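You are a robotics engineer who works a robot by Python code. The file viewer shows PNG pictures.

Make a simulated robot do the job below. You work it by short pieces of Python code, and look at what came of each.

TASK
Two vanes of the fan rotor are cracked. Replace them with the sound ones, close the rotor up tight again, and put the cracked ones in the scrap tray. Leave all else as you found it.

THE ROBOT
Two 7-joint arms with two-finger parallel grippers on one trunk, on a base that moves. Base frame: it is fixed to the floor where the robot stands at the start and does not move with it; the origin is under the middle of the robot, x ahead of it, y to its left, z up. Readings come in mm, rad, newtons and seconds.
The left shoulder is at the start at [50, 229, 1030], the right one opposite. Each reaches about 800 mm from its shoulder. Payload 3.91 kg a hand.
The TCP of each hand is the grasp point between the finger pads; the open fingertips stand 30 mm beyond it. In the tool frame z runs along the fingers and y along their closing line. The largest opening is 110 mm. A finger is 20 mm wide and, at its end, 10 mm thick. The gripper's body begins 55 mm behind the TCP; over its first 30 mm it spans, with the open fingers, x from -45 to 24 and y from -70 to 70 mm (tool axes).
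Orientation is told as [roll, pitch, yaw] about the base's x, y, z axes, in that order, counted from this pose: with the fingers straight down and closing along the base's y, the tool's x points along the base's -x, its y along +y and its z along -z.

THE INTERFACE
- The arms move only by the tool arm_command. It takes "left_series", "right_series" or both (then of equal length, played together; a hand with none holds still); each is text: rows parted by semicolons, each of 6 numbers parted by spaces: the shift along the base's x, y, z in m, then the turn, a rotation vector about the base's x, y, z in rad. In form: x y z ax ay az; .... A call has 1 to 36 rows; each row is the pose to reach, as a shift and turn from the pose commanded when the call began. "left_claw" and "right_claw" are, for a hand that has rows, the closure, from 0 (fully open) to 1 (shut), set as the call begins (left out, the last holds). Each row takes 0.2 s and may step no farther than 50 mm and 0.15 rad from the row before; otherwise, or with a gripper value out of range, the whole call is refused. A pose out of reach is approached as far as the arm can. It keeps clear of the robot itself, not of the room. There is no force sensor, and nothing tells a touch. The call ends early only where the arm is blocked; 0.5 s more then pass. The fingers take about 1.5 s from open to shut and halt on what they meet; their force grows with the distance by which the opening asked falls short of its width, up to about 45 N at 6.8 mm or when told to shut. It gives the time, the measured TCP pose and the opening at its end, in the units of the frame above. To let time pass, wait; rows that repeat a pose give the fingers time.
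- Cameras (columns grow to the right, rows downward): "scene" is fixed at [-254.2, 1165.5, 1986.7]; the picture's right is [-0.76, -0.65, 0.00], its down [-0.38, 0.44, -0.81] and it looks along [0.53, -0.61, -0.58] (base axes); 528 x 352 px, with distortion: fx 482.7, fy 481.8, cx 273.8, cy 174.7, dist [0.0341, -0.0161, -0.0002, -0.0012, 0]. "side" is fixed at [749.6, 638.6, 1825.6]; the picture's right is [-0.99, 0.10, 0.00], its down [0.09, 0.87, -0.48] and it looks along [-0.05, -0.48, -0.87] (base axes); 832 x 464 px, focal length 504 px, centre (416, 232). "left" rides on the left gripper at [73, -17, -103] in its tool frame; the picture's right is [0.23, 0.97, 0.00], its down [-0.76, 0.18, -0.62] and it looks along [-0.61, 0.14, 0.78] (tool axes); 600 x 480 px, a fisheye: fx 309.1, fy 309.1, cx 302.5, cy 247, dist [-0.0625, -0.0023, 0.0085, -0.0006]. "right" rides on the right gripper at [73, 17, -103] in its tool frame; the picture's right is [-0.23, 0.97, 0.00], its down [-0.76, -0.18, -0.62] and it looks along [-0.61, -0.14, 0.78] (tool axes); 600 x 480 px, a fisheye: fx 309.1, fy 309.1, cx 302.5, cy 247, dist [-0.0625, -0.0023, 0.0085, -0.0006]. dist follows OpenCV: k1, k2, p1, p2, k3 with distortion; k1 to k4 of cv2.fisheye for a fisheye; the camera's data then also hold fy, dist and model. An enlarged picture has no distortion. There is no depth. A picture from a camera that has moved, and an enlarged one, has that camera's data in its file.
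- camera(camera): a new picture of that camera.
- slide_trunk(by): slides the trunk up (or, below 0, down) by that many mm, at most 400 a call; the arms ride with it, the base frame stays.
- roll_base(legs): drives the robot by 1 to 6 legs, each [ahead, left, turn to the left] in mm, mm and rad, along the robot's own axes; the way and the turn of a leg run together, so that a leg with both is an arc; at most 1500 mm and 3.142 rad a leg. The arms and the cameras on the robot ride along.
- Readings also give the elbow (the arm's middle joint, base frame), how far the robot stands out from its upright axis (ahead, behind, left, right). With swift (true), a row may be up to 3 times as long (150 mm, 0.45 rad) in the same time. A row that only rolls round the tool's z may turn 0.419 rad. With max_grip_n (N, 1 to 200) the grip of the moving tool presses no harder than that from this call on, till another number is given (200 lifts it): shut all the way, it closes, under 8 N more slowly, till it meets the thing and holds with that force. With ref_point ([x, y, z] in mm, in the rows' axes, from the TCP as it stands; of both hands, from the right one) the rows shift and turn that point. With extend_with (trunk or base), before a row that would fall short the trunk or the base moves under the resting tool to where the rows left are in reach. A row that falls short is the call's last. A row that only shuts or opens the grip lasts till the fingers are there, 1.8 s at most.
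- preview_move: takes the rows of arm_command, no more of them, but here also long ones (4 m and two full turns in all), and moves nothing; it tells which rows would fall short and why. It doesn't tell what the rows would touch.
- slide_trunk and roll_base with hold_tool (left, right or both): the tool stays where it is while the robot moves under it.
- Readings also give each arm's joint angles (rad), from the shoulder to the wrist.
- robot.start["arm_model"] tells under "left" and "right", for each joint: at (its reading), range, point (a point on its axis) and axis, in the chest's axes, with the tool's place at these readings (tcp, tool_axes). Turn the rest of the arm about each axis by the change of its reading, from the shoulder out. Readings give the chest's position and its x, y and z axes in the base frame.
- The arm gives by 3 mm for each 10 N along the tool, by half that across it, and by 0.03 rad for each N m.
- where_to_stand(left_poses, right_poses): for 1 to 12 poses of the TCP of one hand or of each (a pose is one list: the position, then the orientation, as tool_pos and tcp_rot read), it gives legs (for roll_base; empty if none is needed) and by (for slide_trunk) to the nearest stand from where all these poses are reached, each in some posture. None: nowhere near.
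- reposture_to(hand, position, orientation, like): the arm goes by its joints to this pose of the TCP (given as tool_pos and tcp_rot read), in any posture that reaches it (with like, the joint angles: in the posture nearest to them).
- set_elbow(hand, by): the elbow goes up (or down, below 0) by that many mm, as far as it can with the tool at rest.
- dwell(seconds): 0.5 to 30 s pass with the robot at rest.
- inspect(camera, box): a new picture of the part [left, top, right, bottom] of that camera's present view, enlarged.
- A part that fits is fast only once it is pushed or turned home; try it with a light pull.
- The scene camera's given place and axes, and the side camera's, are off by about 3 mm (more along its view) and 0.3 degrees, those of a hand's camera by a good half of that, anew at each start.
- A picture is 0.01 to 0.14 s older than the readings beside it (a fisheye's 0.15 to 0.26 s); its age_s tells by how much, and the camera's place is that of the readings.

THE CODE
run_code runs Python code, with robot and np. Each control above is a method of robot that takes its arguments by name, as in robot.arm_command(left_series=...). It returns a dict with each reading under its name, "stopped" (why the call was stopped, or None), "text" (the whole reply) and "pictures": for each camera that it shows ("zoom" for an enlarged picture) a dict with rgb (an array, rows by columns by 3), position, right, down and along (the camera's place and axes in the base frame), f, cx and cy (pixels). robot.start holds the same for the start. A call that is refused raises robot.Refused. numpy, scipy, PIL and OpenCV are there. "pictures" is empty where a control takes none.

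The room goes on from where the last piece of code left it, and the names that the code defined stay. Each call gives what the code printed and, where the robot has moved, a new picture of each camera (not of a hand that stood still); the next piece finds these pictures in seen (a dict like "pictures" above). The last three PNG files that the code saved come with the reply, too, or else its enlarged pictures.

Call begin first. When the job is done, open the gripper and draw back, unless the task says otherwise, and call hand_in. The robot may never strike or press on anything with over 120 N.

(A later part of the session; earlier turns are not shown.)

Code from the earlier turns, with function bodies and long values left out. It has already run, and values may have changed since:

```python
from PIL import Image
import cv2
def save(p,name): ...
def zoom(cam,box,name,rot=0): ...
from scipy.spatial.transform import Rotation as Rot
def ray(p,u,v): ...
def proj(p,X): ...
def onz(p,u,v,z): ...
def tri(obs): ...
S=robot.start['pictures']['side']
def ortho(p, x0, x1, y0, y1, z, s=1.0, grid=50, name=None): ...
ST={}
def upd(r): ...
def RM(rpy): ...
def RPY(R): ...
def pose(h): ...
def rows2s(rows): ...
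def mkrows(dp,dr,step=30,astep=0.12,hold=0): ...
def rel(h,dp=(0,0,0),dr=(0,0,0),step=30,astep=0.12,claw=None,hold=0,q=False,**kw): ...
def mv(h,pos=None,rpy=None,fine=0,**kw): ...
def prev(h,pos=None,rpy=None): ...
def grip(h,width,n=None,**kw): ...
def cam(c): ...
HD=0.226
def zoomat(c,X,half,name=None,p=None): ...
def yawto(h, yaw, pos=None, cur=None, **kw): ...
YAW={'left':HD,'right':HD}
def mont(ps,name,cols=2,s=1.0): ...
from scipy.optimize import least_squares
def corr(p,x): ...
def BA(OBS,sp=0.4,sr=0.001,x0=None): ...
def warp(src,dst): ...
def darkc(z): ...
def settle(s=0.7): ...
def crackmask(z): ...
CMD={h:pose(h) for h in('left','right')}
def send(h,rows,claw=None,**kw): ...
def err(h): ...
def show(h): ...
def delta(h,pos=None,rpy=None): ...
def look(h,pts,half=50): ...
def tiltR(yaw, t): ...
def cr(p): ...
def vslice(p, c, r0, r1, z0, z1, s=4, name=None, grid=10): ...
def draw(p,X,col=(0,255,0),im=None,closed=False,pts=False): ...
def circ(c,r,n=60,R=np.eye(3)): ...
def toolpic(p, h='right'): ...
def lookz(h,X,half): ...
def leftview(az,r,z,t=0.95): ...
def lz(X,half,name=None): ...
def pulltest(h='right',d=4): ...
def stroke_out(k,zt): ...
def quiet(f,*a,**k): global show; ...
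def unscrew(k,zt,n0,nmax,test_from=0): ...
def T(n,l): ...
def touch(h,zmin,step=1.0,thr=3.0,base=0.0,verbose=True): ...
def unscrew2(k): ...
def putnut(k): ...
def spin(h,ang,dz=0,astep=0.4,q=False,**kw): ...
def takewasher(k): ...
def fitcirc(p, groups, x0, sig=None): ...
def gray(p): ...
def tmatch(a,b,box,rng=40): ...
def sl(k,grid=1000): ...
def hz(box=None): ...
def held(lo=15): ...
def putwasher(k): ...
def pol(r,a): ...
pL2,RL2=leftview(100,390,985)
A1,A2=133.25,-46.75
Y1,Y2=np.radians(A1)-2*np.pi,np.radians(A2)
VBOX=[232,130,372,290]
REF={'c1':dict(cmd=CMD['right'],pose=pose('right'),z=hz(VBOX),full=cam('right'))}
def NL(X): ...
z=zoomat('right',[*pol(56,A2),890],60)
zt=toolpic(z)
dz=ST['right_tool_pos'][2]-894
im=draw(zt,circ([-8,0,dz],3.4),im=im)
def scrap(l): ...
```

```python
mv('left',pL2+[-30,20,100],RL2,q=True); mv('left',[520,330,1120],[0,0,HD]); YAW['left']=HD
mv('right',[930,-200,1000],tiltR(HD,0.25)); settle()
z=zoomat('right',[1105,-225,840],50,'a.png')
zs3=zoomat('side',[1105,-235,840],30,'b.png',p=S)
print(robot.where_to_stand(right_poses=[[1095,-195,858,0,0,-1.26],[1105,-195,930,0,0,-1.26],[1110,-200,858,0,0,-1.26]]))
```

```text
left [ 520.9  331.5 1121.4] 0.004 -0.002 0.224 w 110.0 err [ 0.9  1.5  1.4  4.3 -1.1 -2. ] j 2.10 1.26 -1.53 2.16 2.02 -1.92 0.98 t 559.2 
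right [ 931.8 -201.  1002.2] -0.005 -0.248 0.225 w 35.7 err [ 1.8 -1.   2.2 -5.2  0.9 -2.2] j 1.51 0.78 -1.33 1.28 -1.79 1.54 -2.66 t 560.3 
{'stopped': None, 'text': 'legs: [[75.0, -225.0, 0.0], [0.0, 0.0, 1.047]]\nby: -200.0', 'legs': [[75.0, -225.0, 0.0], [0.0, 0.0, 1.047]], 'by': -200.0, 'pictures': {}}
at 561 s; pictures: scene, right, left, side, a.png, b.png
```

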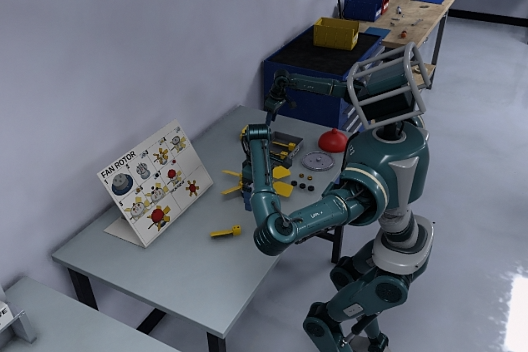

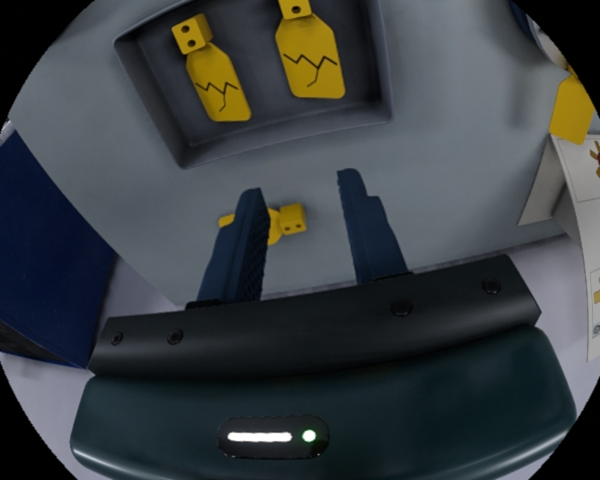

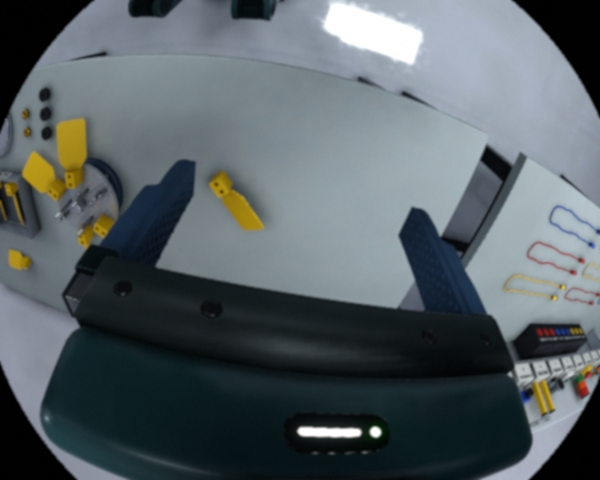

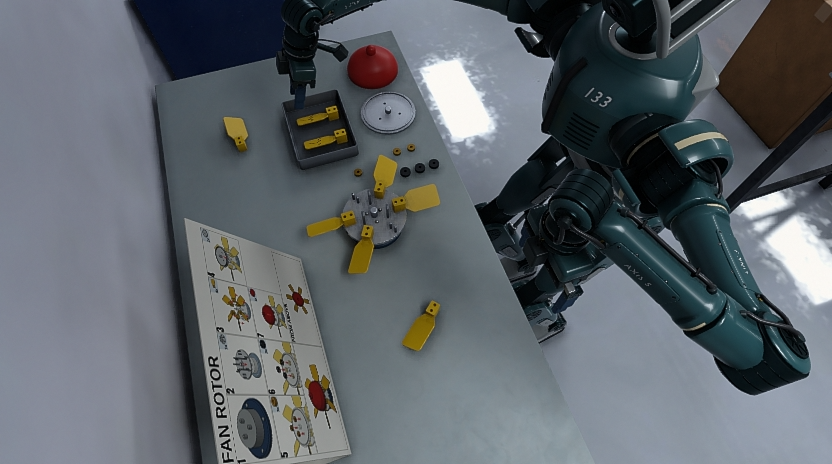

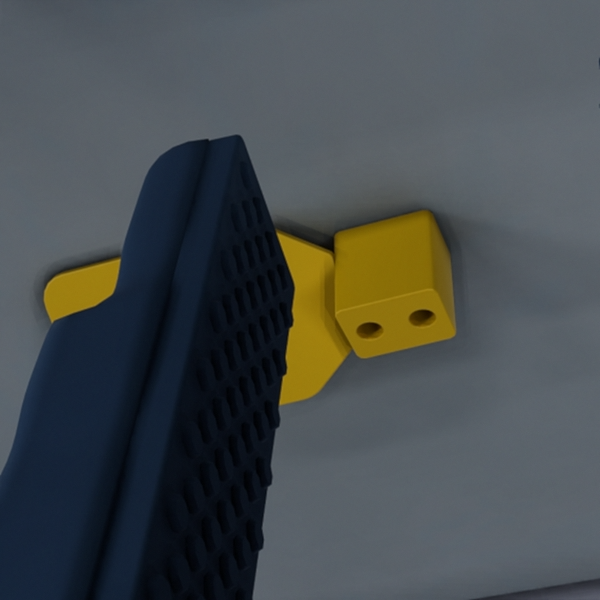

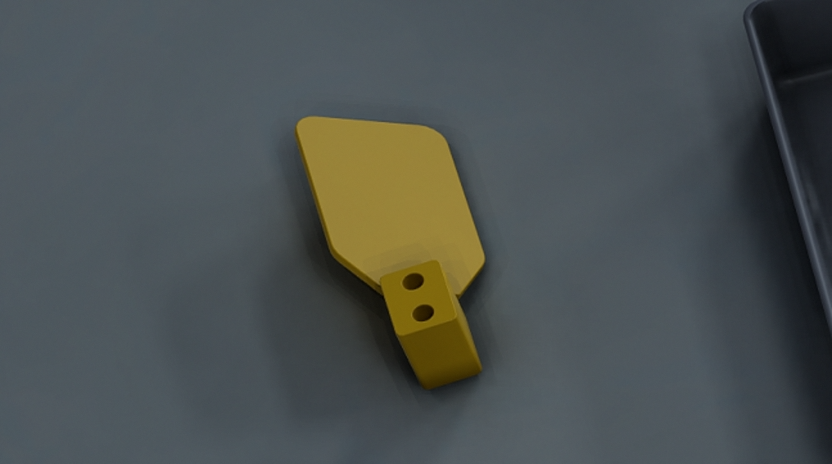

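```python
hi=onz(cr(z),421,317,848.5); ho=onz(cr(z),369,329,848.5); print(hi,ho,np.linalg.norm(hi-ho),np.degrees(np.arctan2(*(ho-hi)[1::-1])))
BASE0=np.array(ST['robot x, y, heading']); print(BASE0)
def rebase():
    settle()
    for h in('left','right'):
        p,R=pose(h); CMD[h]=(p,R); y=RPY(R)[2]; YAW[h]+=((y-YAW[h]+np.pi)%(2*np.pi)-np.pi)
r=upd(robot.roll_base(legs=[[0,-150,0],[50,0,0],[0,0,0.5]],hold_tool='right')); print(r['text']); rebase()
```

```text
[1103.4 -196.   848.5] [1107.2 -209.2  848.5] 13.7773524178267 -73.88232132459676
[277.2 -30.6   0.2]
time_s: 570.0
left_tool_pos: [397.8, 268.6, 1122.4]
left_tcp_rot: [0.003, -0.002, 0.732]
left_grip_width: 110.0
left_joint angles: [2.094, 1.265, -1.531, 2.162, 2.018, -1.918, 0.981]
left_elbow: [123.9, 320.4, 1200.7]
right_tool_pos: [930.8, -197.2, 1001.6]
right_tcp_rot: [0.002, -0.254, 0.232]
right_grip_width: 35.7
right_joint angles: [1.433, 1.445, -1.285, 2.047, -1.744, 1.592, -2.059]
right_elbow: [795.5, -490.5, 1144.3]
trunk travel left (down, up): [-365.0, 138.0]
robot x, y, heading: [357.8, -163.5, 0.732]
stands out: [441.0, 295.0, 581.0, 597.0]
chest position: [357.9, -165.4, 1143.8]
chest axes: [[0.7454, 0.6667, 0.0], [-0.6667, 0.7454, 0.0], [-0.0001, 0.0, 1.0]]
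at 571 s; pictures: scene, left, side
```

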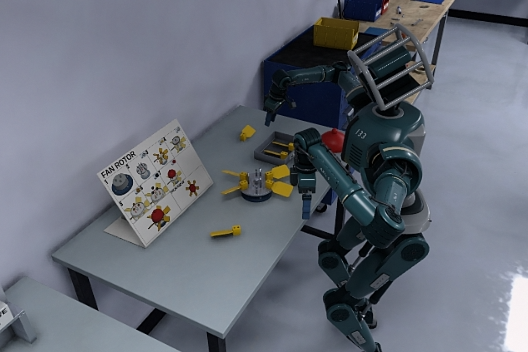

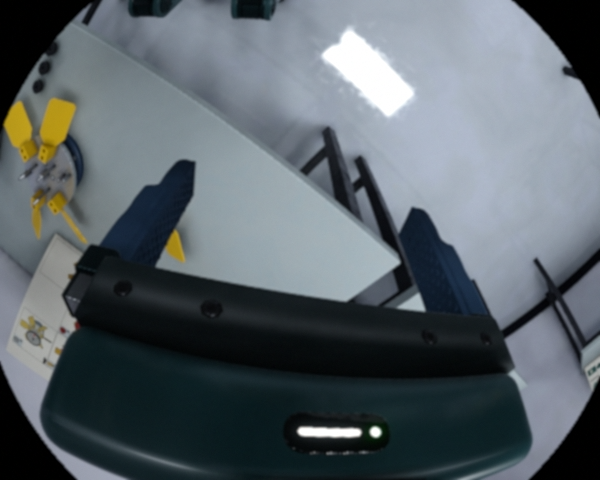

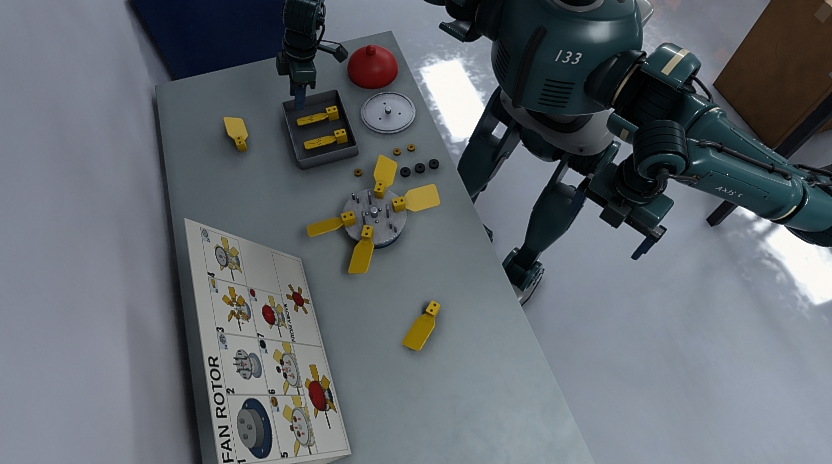

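```python
ya=np.radians(-73.9); g=hi[:2]+6*np.array([np.cos(ya),np.sin(ya)])
prev('right',[*g,930],[0,0,ya]); prev('right',[*g,858],[0,0,ya])
```

```text
every row is in reach
every row is in reach
at 571 s; pictures: scene, side
```

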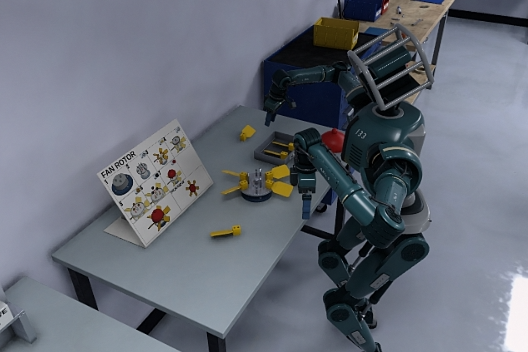

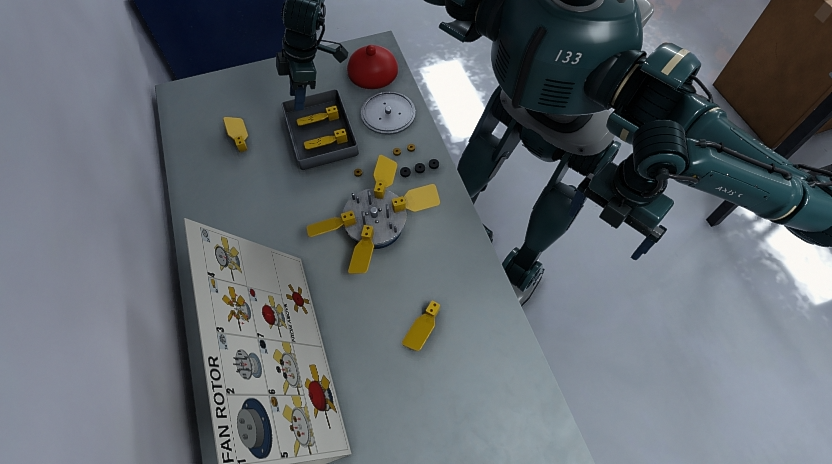

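```python
mv('right',[g[0]-20,g[1],960],[0,0,0.0],q=True,claw=1-60/110); YAW['right']=0.0
mv('right',[g[0]-25,g[1],895],step=12); s0=lookz('right',[*g,838],45)
mv('right',[g[0]-10,g[1],915],q=True); yawto('right',ya,[*g,915],q=True); mv('right',[*g,890],step=10); s1=lookz('right',[*g,838],45)
mont([s0['z'],s1['z']],'a.png')
```

```text
right [1082.6 -201.8  893.7] 0.001 0.000 0.001 w 59.6 err [ 2.6 -0.  -1.3  1.  -0.   1. ] j 1.30 1.05 -1.32 1.06 -1.69 1.51 -2.41 t 574.6 
right [1106.7 -200.8  888. ] -0.003 0.001 -1.291 w 59.6 err [ 1.7  1.  -2.   0.1  3.2 -1.2] j 1.29 0.96 -1.27 0.86 -1.73 1.52 -1.23 t 579.6
at 580 s; pictures: scene, right, side, a.png
```

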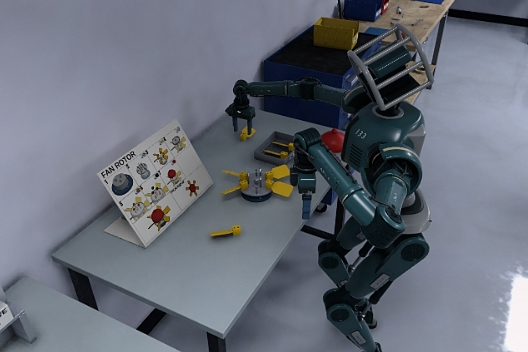

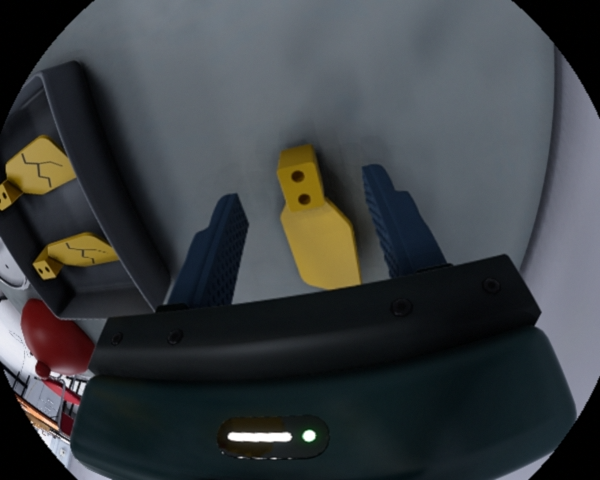

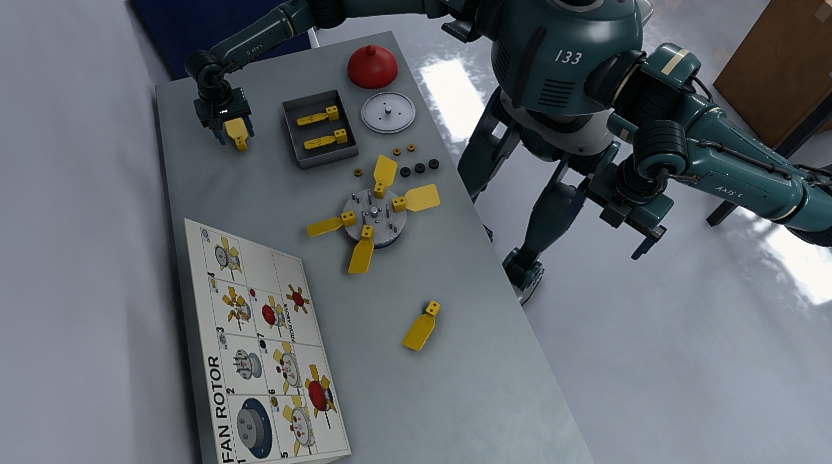

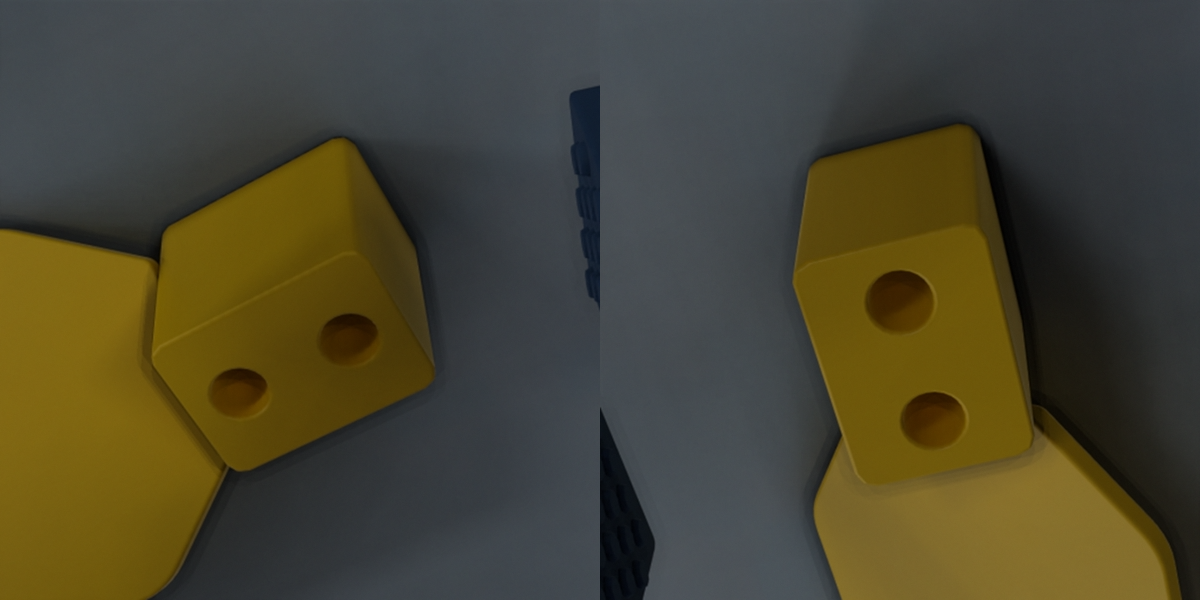

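```python
def model(d):
    a,b,h=d
    return {'hi':[-7,0,0],'ho':[7,0,0],'tir':[-a,-b,0],'til':[-a,b,0],'tor':[a,-b,0],'tol':[a,b,0],'bir':[-a,-b,-h],'bil':[-a,b,-h],'bor':[a,-b,-h],'bol':[a,b,-h]}
def fitroot(views,x0,dims=(12.4,9.2,28),free=False,shift=False):
    def f(x):
        d=x[6:9] if free else dims; M=model(d); R=Rot.from_euler('xyz',x[3:6]).as_matrix(); res=[]
        for i,(p,pts) in enumerate(views):
            s=x[-3:] if (shift and i==1) else np.zeros(3)
            for k,uv in pts.items(): res.append((proj(p,x[:3]+s+R@np.array(M[k],float))[0]-uv)/(1.0 if k[0]=='h' else 2.5))
        if shift: res.append(x[-3:]/1.0)
        return np.concatenate(res)
    s=least_squares(f,np.r_[x0,dims if free else [],[0,0,0] if shift else []],x_scale='jac')
    sd=np.sqrt(np.diag(np.linalg.inv(s.jac.T@s.jac)))
    print('pos',s.x[:3].round(2).tolist(),'deg',np.degrees(s.x[3:6]).round(2).tolist(),'rest',s.x[6:].round(2).tolist(),'rms %.2f'%np.sqrt(np.mean(s.fun**2)),'sd',sd[:3].round(2).tolist(),np.degrees(sd[3:6]).round(2).tolist())
    return s.x
P_s0={'hi':(349,340),'ho':(239,393),'tir':(352,253),'tor':(154,357),'til':(433,378),'tol':(238,470),'bir':(344,138),'bor':(165,228),'bil':(415,247)}
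P_s1={'hi':(301,301),'ho':(335,421),'tir':(197,270),'til':(381,226),'tol':(430,448),'tor':(265,482),'bir':(213,161),'bil':(372,125)}
P_r2={'hi':(290,299),'ho':(316,389),'tir':(203,270),'til':(358,240),'tor':(258,435),'bir':(216,168),'bil':(347,139)}
xs=fitroot([(cr(s1['z']),P_s1),(cr(s0['z']),P_s0)],[*g,848,0,0,ya],free=True,shift=True)
DIM=tuple(xs[6:9])
xr=fitroot([(cr(REF['c2']['z']),P_r2)],[*pol(57,A2),895,0,0,Y2],dims=DIM); print(pol(57,A2))
x1=fitroot([(cr(s1['z']),P_s1)],xs[:6],dims=DIM)
```

```text
pos [1107.25, -202.88, 849.45] deg [-0.02, 0.27, -72.87] rest [12.56, 9.09, 28.56, 0.21, 0.04, -0.48] rms 0.62 sd [0.07, 0.51, 0.98] [0.34, 0.33, 0.27]
pos [825.63, 14.36, 895.66] deg [-0.48, 0.68, -46.99] rest [] rms 0.64 sd [0.26, 0.46, 0.83] [0.54, 0.55, 0.5]
[825.6  15.2]
pos [1107.24, -202.67, 849.85] deg [-0.1, -0.09, -73.16] rest [] rms 0.39 sd [0.06, 0.4, 0.78] [0.44, 0.44, 0.38]
at 580 s; pictures: none, as the robot has not moved
```

```python
zz=cr(s1['z']); zt=toolpic(s1['z'])
# root centre in tool axes, via the camera
def cam2tool(zw,zt,X):
    A=np.stack([zw['right'],zw['down'],zw['along']],1); B=np.stack([zt['right'],zt['down'],zt['along']],1)
    return zt['position']+B@A.T@(np.array(X)-zw['position'])
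ct=cam2tool(zz,zt,xs[:3]); print(ct)
p,R=CMD['right']; d=R@(ct-np.array([-1,0,10.7])); print(d)
mv('right',p+[d[0],d[1],0],[0,0,np.radians(-73)],claw=1-32/110); YAW['right']=np.radians(-73)
rel('right',[0,0,d[2]],step=6); settle(); a=hz(VBOX)
mont([REF['c2']['z'],a],'a.png')
```

```text
[-0.8 -0.4 38.6]
[ -0.4   0.1 -27.9]
right [1106.7 -200.6  888. ] -0.001 0.001 -1.278 w 34.7 err [ 2.1  1.1 -2.   0.7  1.2 -3.9] j 1.29 0.96 -1.27 0.86 -1.73 1.52 -1.25 t 581.4 
right [1107.2 -199.7  862.7] -0.001 0.002 -1.275 w 31.5 err [ 2.6  2.   0.6  1.6  1.5 -0.9] j 1.25 0.93 -1.28 0.82 -1.73 1.47 -1.26 t 582.9
at 584 s; pictures: scene, right, side, a.png
```

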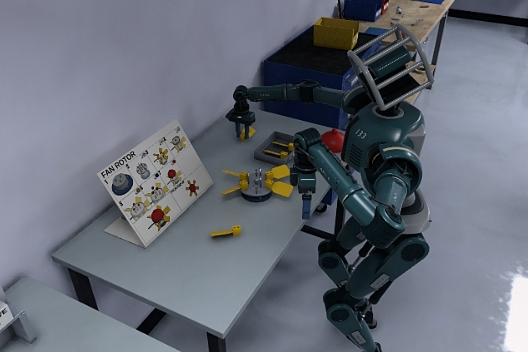

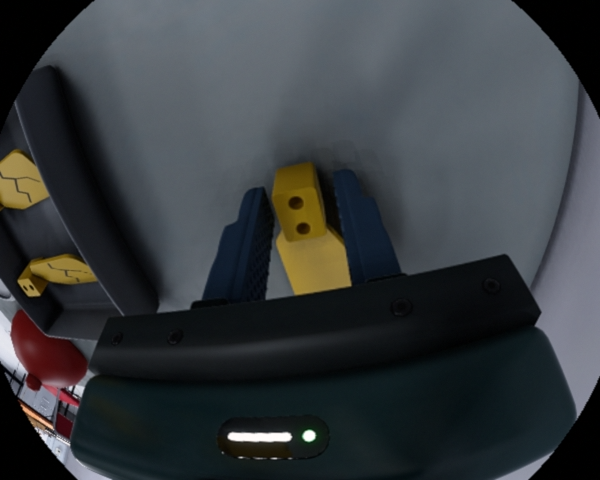

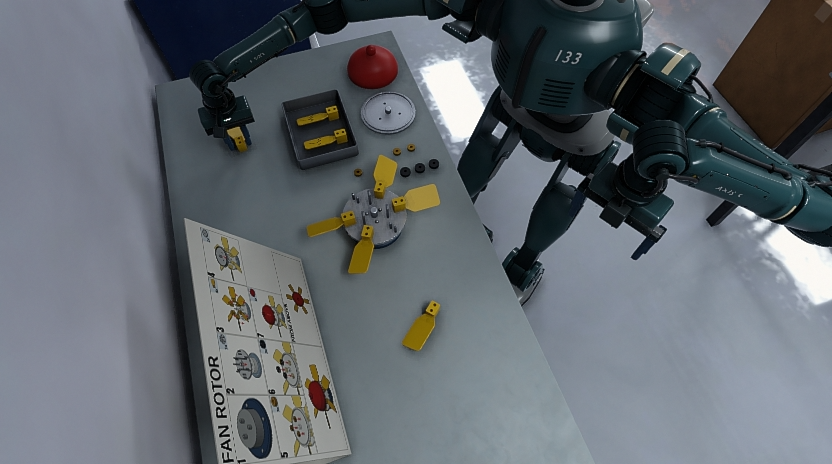

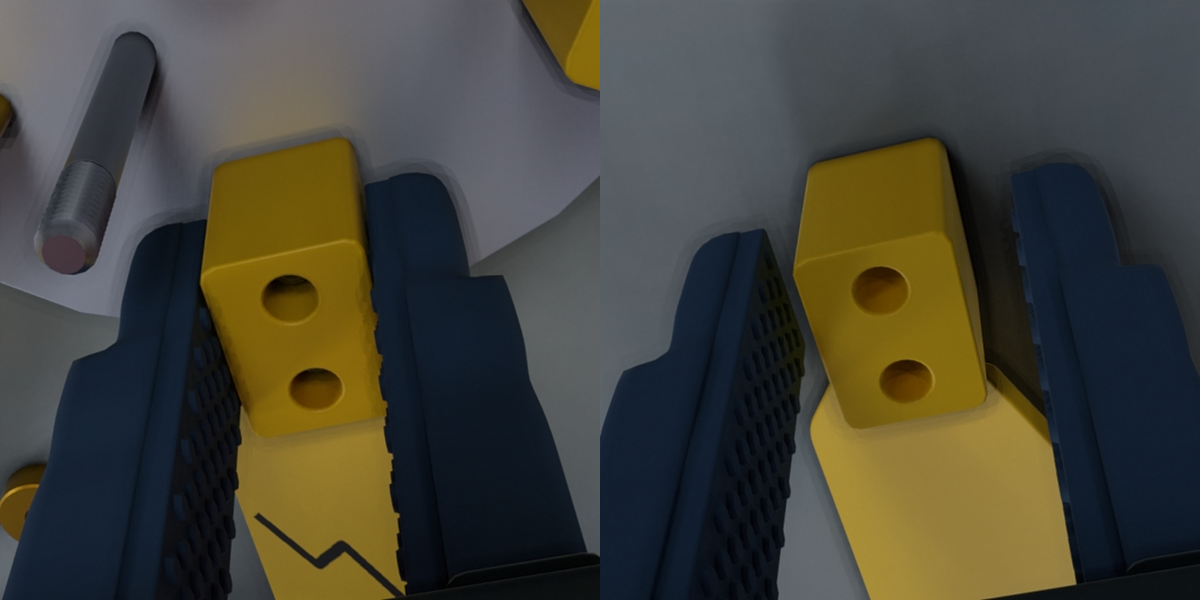

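```python
R=CMD['right'][1]; rel('right',R@np.array([0,-1.0,1.5]),q=True); grip('right',0,n=25); settle()
rel('right',[0,0,15],step=3,q=True); rel('right',[0,0,60],step=12); held(); settle(); a=hz(VBOX); HV=a
mont([REF['c2']['z'],a],'a.png')
```

```text
right [1104.4 -200.5  861.4] -0.002 0.003 -1.277 w 19.4 err [ 0.8  1.4  0.8  2.3  2.8 -2.9] j 1.24 0.94 -1.28 0.84 -1.73 1.46 -1.25 t 585.1 
right [1103.2 -200.5  934.9] -0.002 0.003 -1.277 w 19.4 err [-0.4  1.4 -0.7  2.3  2.8 -2.9] j 1.38 0.98 -1.26 0.91 -1.75 1.62 -1.23 t 588.7
at 589 s; pictures: scene, right, side, a.png
```

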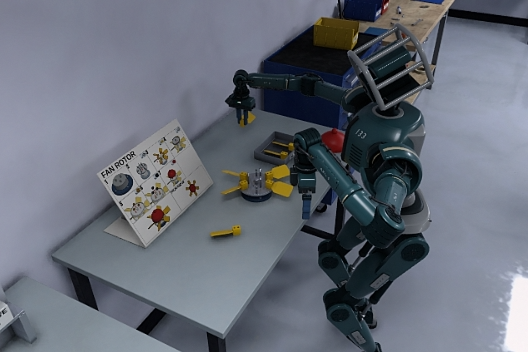

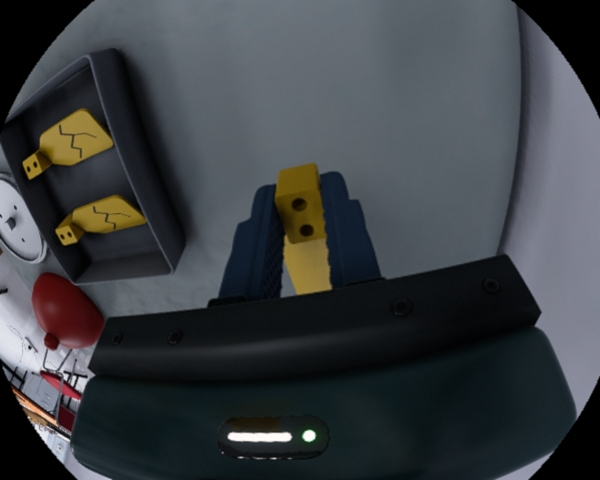

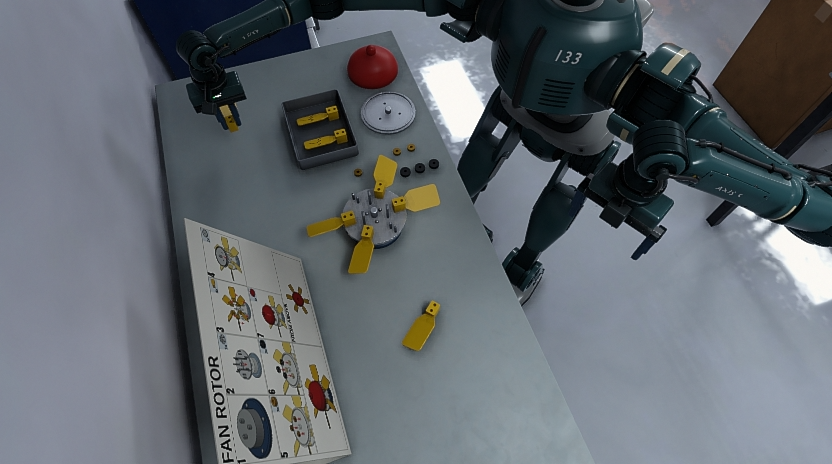

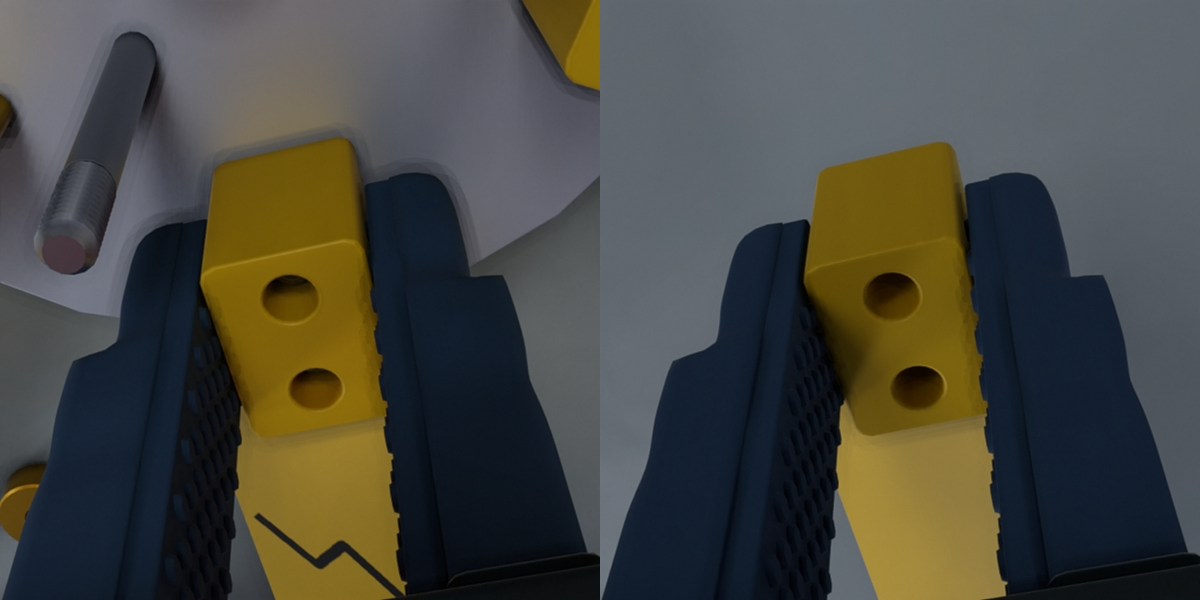

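```python
P_h={'hi':(292,296),'ho':(318,387),'tir':(206,270),'til':(359,238),'tor':(261,434),'bir':(220,170),'bil':(350,142)}
FL=np.diag([-1.,1,-1])
def flatpic(z):
    # camera in 'hand axes' (x ahead, y left, z up, origin TCP)
    t=toolpic(z); q=dict(t)
    for k in('position','right','down','along'): q[k]=FL@t[k]
    return q
xr=fitroot([(flatpic(REF['c2']['z']),P_r2)],[1,0,-10,0,0,0],dims=DIM)
xh=fitroot([(flatpic(HV),P_h)],[1,0,-10,0,0,0],dims=DIM)
mv('right',[1000,-160,985],step=15,q=True); held()
yawto('right',Y2,[*pol(56,A2),985],step=15,q=True); held()
mv('right',[*pol(56,A2),940],step=8); settle()
HB=[202,70,402,270]
a=hz(HB); mont([REF['c2']['z30'],a],'a.png')
```

```text
pos [0.69, 0.15, -9.89] deg [-0.25, 0.76, -0.09] rest [] rms 0.64 sd [0.51, 0.14, 0.83] [0.54, 0.55, 0.5]
pos [1.21, 0.29, -11.12] deg [-0.04, -0.38, 0.2] rest [] rms 0.44 sd [0.52, 0.15, 0.85] [0.55, 0.55, 0.5]
right [825.8  16.  938.8] 0.001 0.000 -0.813 w 19.4 err [ 0.9  0.1 -1.2  0.7 -0.7  2.9] j 1.36 0.71 -1.35 1.74 -1.72 1.68 -0.59 t 597.0
at 598 s; pictures: scene, right, side, a.png
```

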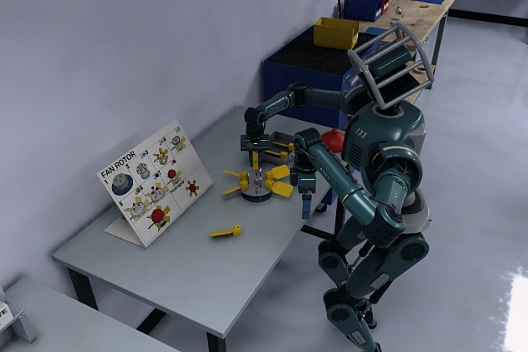

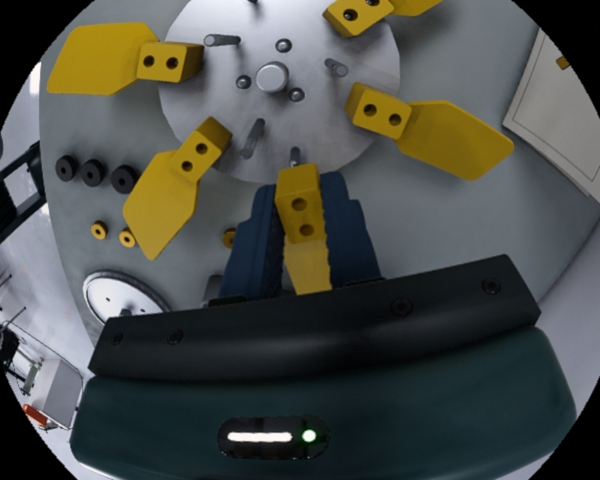

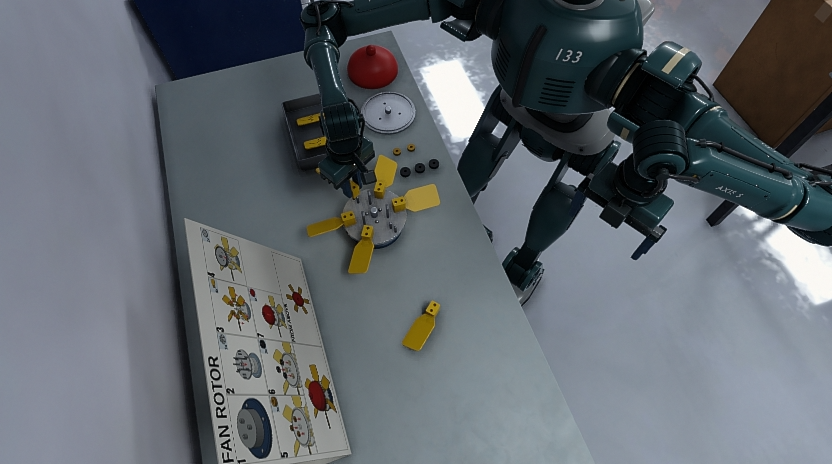

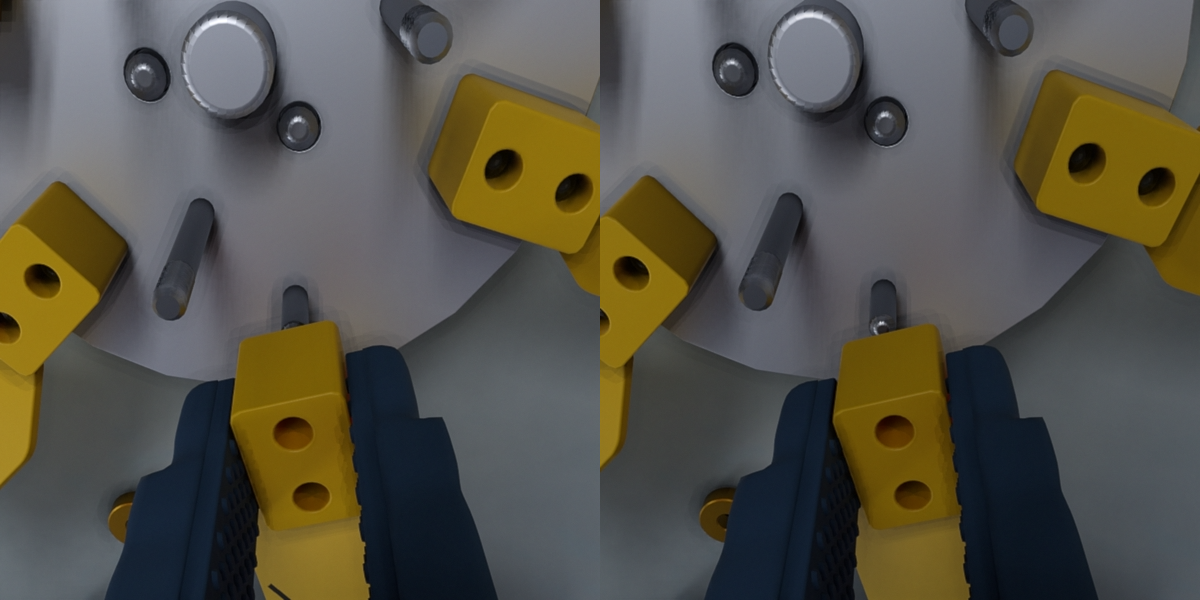

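```python
FE={'sA':[*pol(30.75,163.25),920.1],'sB':[*pol(30.75,43.25),920.1],'sC':[*pol(30.75,-76.75),920.1]}
for a_ in (13.25,73.25,133.25,-46.75,-106.75,-166.75):
    FE['%di'%round(a_)]=[*pol(50,a_),895.5]; FE['%do'%round(a_)]=[*pol(64,a_),895.5]
def handpose(zw,zt):
    A=np.stack([zw['right'],zw['down'],zw['along']],1); B=np.stack([zt['right'],zt['down'],zt['along']],1)
    R=A@B.T; U,_,Vt=np.linalg.svd(R); R=U@Vt
    return zw['position']-R@zt['position'],R
def pnp(z,pts,verbose=True,sig=1.0):
    z0=cr(z)
    def f(x):
        q=corr(z0,x); return np.concatenate([x[:3]/1.0,x[3:]/0.002]+[(proj(q,FE[k])[0]-np.array(uv))/sig for k,uv in pts.items()])
    s=least_squares(f,np.zeros(6),x_scale='jac'); q=corr(z0,s.x); p,R=handpose(q,toolpic(z))
    if verbose: print('hand',p.round(2).tolist(),'rpy',RPY(R).round(4).tolist(),'res',s.fun[6:].round(1).tolist())
    return p,R
def track(zb,pb,z,half=22,rng=22,minc=0.55):
    out={}; gb=gray(zb); g=gray(z); H_,W_=g.shape
    for k,uv in pb.items():
        pre=proj(cr(z),FE[k])[0]; o0=proj(cr(zb),FE[k])[0]
        db=np.linalg.norm(np.array(FE[k])-zb['position']); d=np.linalg.norm(np.array(FE[k])-z['position']); s=(z['f']/d)/(zb['f']/db)
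        M=np.array([[s,0,half-s*uv[0]],[0,s,half-s*uv[1]]],float); t=cv2.warpAffine(gb,M,(2*half+1,2*half+1),flags=cv2.INTER_LINEAR,borderMode=cv2.BORDER_REPLICATE)
        u,v=int(round(pre[0])),int(round(pre[1])); m=half+rng
        if not(half<u<W_-half and half<v<H_-half): continue
        gp=cv2.copyMakeBorder(g,m,m,m,m,cv2.BORDER_REPLICATE); sub=gp[v:v+2*m+1,u:u+2*m+1]
        c=cv2.matchTemplate(sub,t,cv2.TM_CCOEFF_NORMED); _,mx,_,(a,b)=cv2.minMaxLoc(c)
        if mx<minc or not(0<a<c.shape[1]-1 and 0<b<c.shape[0]-1): continue
        da=(c[b,a-1]-c[b,a+1])/(2*(c[b,a-1]-2*c[b,a]+c[b,a+1])); db_=(c[b-1,a]-c[b+1,a])/(2*(c[b-1,a]-2*c[b,a]+c[b+1,a]))
        out[k]=(u-rng+a+da,v-rng+b+db_)
    return out
pr={'sC':(170,302),'sB':(433,39),'13i':(503,169),'13o':(574,193),'-107i':(42,281)}
pn={'sC':(157,295),'sB':(415,32),'13i':(487,163),'13o':(557,186),'-107i':(31,273)}
pnp(REF['c2']['z30'],pr); pnp(a,pn); print(track(REF['c2']['z30'],pr,a)); BASE=(a,pn)
pnp(REF['c2']['z'],{'sC':(64,255)})
print(pol(56,A2), CMD['right'][0])
```

```text
hand [824.96, 15.43, 937.34] rpy [-0.0015, -0.0005, -0.816] res [-1.7, 3.3, -0.4, -1.1, -0.2, -0.8, 0.1, -0.0, 2.6, -1.6]
hand [827.3, 16.04, 939.38] rpy [0.0033, 0.0007, -0.8132] res [-1.8, 1.6, -0.9, -1.0, -0.1, -0.8, 0.6, 0.9, 2.6, -0.7]
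{'sC': (np.float32(156.98566), np.float32(292.83517)), '13i': (np.float32(486.34772), np.float32(162.72284)), '13o': (np.float32(556.8543), np.float32(186.40181)), '-107i': (np.float32(31.017204), np.float32(273.09607))}
hand [824.81, 15.4, 905.19] rpy [-0.0039, -0.0011, -0.8185] res [0.0, -0.1]
[824.9  15.9] [824.9  15.9 940. ]
at 598 s; pictures: none, as the robot has not moved
```

```python
def where(base,box=None,verbose=True):
    settle(0.6); z=hz(box or HB); pts=track(base[0],base[1],z)
    if len(pts)<2: raise Exception('few features %s'%list(pts))
    p,R=pnp(z,pts,verbose); return p,R,z
def servo(target,yaw,base,box=None,n=4,tol=0.35,zfix=True):
    for i in range(n):
        p,R,z=where(base,box); d=np.array(target)-p; dy=(yaw-RPY(R)[2]+np.pi)%(2*np.pi)-np.pi
        if np.linalg.norm(d[:2])<tol and abs(d[2])<1.2 and abs(dy)<0.006: break
        if i<n-1: rel('right',d,[0,0,dy if abs(dy)>0.004 else 0],step=5,q=True)
    print('off',d.round(2).tolist()); return p,R,z
def ploc(r,t,a): return pol(r,a)+t*np.array([-np.sin(np.radians(a)),np.cos(np.radians(a))])
TG=ploc(55.6,-0.3,A2)
p,R,z=servo([*TG,933],Y2-0.002,BASE)
CMD['right']=(p,CMD['right'][1]); save(z,'a.png'); show('right')
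```

```text
hand [827.38, 16.01, 939.27] rpy [0.0031, 0.0014, -0.8138] res [-2.3, 1.3, -0.3, -1.3, 0.5, 0.4, 2.3, -0.7]
hand [825.04, 16.28, 932.81] rpy [0.0041, 0.0006, -0.8214] res [-1.7, 2.0, -0.6, -0.8, -0.2, -1.1, 0.6, 0.9, 2.4, -0.9]
hand [824.47, 15.54, 932.69] rpy [0.0048, 0.0025, -0.8209] res [-1.5, 2.0, -0.2, -0.7, -0.1, -0.3, 2.1, -1.0]
hand [824.46, 15.57, 933.74] rpy [0.0043, 0.0018, -0.8218] res [-1.8, 2.1, -0.6, -0.9, -0.2, -1.0, 0.7, 0.8, 2.3, -0.9]
off [-0.08, 0.43, -0.74]
right [823.7  17.1 933.8] 0.004 0.001 -0.824 w 19.4 err [-0.8  1.5  0.1  3.5 -2.2 -4. ] j 1.35 0.71 -1.35 1.75 -1.72 1.67 -0.58 t 601.6
at 602 s; pictures: scene, right, side, a.png
```

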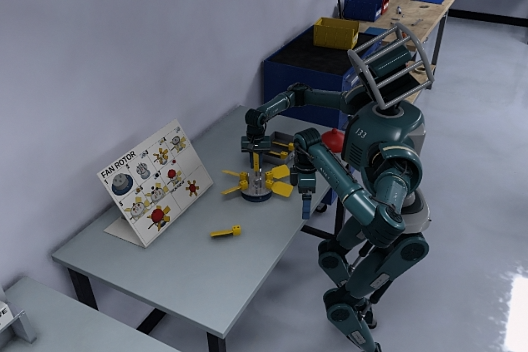

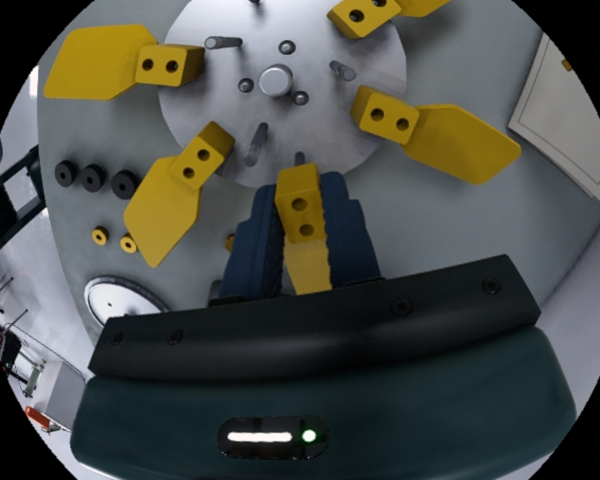

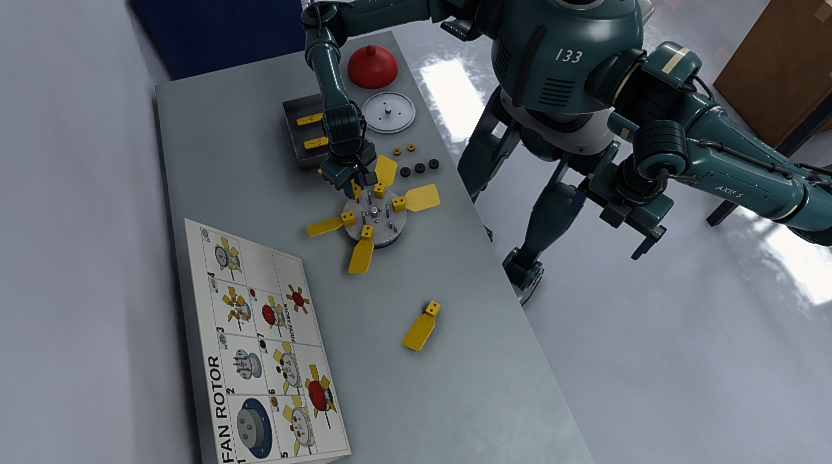

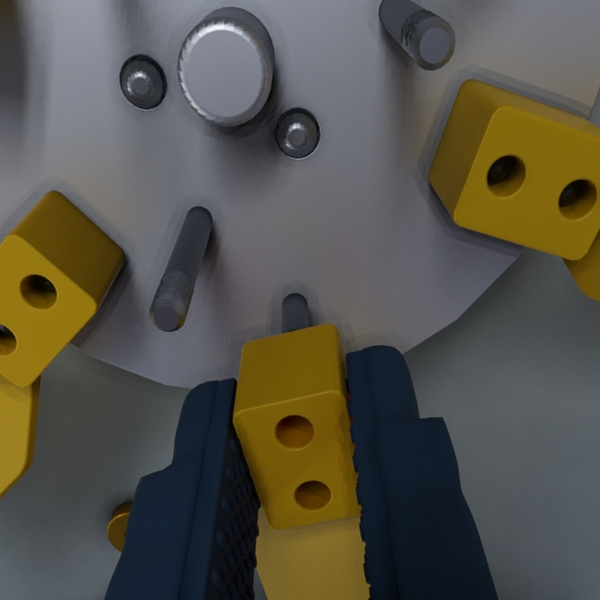

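```python
def descend(zmin,step=2,thr=3.2,h='right'):
    log=[]
    while CMD[h][0][2]-zmin>0.05:
        r=rel(h,[0,0,-min(step,CMD[h][0][2]-zmin)],q=True); e=err(h); log.append((CMD[h][0][2],e[2]))
        if r['stopped'] or e[2]>thr: break
    print(' '.join('%.1f:%.1f'%l for l in log)); show(h); return CMD[h][0][2]-zmin<0.05
ok=descend(920); p,R,z=where(BASE); a=hz(VBOX); mont([HV,a],'a.png')
```

```text
931.7:1.2 929.7:1.3 927.7:0.9 925.7:2.9 923.7:-0.7 921.7:0.7 920.0:0.1
right [823.5  17.7 920.1] -0.001 -0.002 -0.824 w 19.4 err [-1.   2.1  0.1 -2.1 -0.6 -4. ] j 1.33 0.71 -1.37 1.74 -1.75 1.65 -0.58 t 605.3 
hand [824.06, 16.69, 921.04] rpy [-0.0004, 0.0009, -0.8223] res [-0.5, 0.5, 0.6, 0.3, -0.5, -0.8]
at 606 s; pictures: scene, right, side, a.png
```

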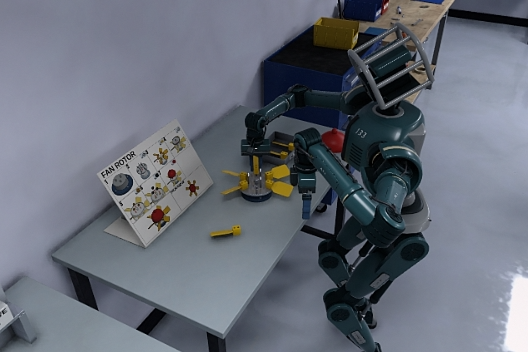

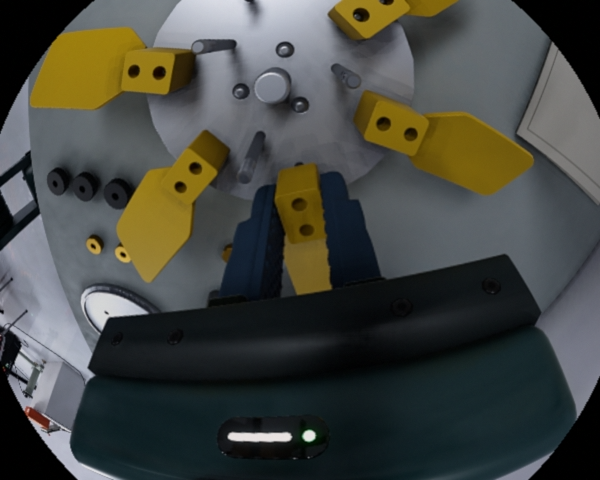

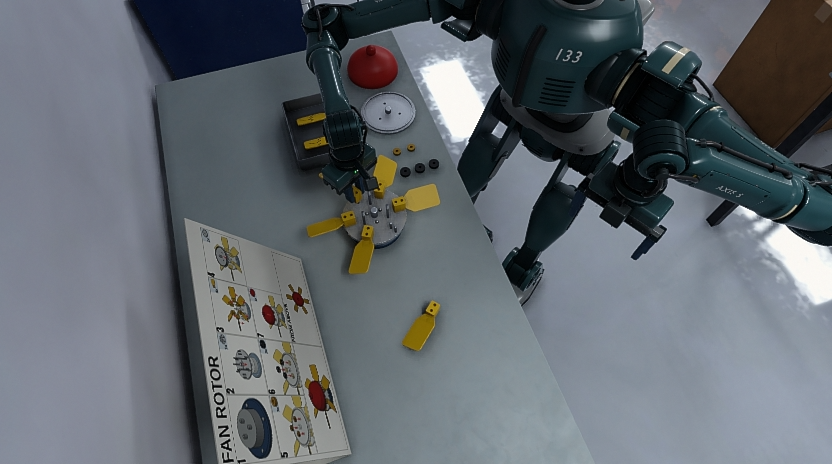

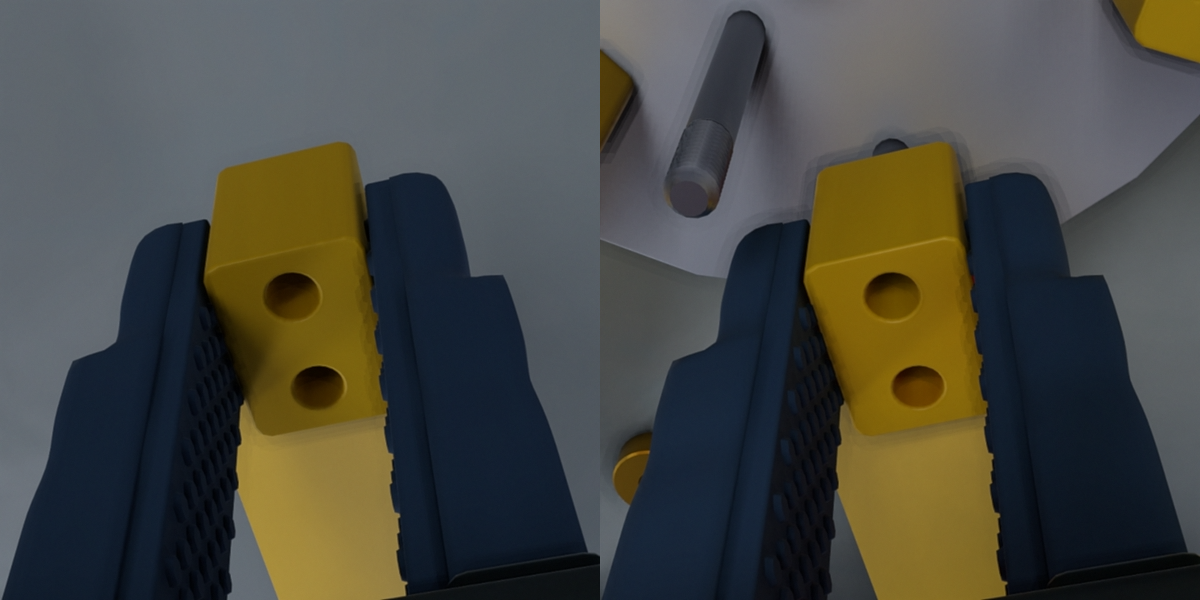

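```python
ok=descend(908); ok=descend(902,1,3.2); p,R,z=where(BASE); a=hz(VBOX); mont([REF['c2']['z'],a],'a.png')
```

```text
918.0:-1.5 916.0:0.0 914.0:-0.8 912.0:-0.8 910.0:1.0 908.0:2.3
right [823.8  16.6 910.3] 0.003 0.002 -0.824 w 19.4 err [-0.7  1.   2.3  3.5 -0.8 -4. ] j 1.31 0.71 -1.38 1.74 -1.76 1.62 -0.58 t 609.0 
907.0:1.7 906.0:1.0 905.0:2.0 904.0:3.0 903.0:4.0
right [823.3  16.2 907. ] 0.004 0.000 -0.824 w 19.4 err [-1.2  0.6  4.   2.7 -2.9 -4. ] j 1.30 0.71 -1.38 1.74 -1.77 1.62 -0.58 t 610.8 
hand [824.05, 16.15, 907.61] rpy [0.0017, 0.0016, -0.8233] res [-0.4, 1.0, 1.1, 0.1, -1.1, -1.2]
at 611 s; pictures: scene, right, side, a.png
```

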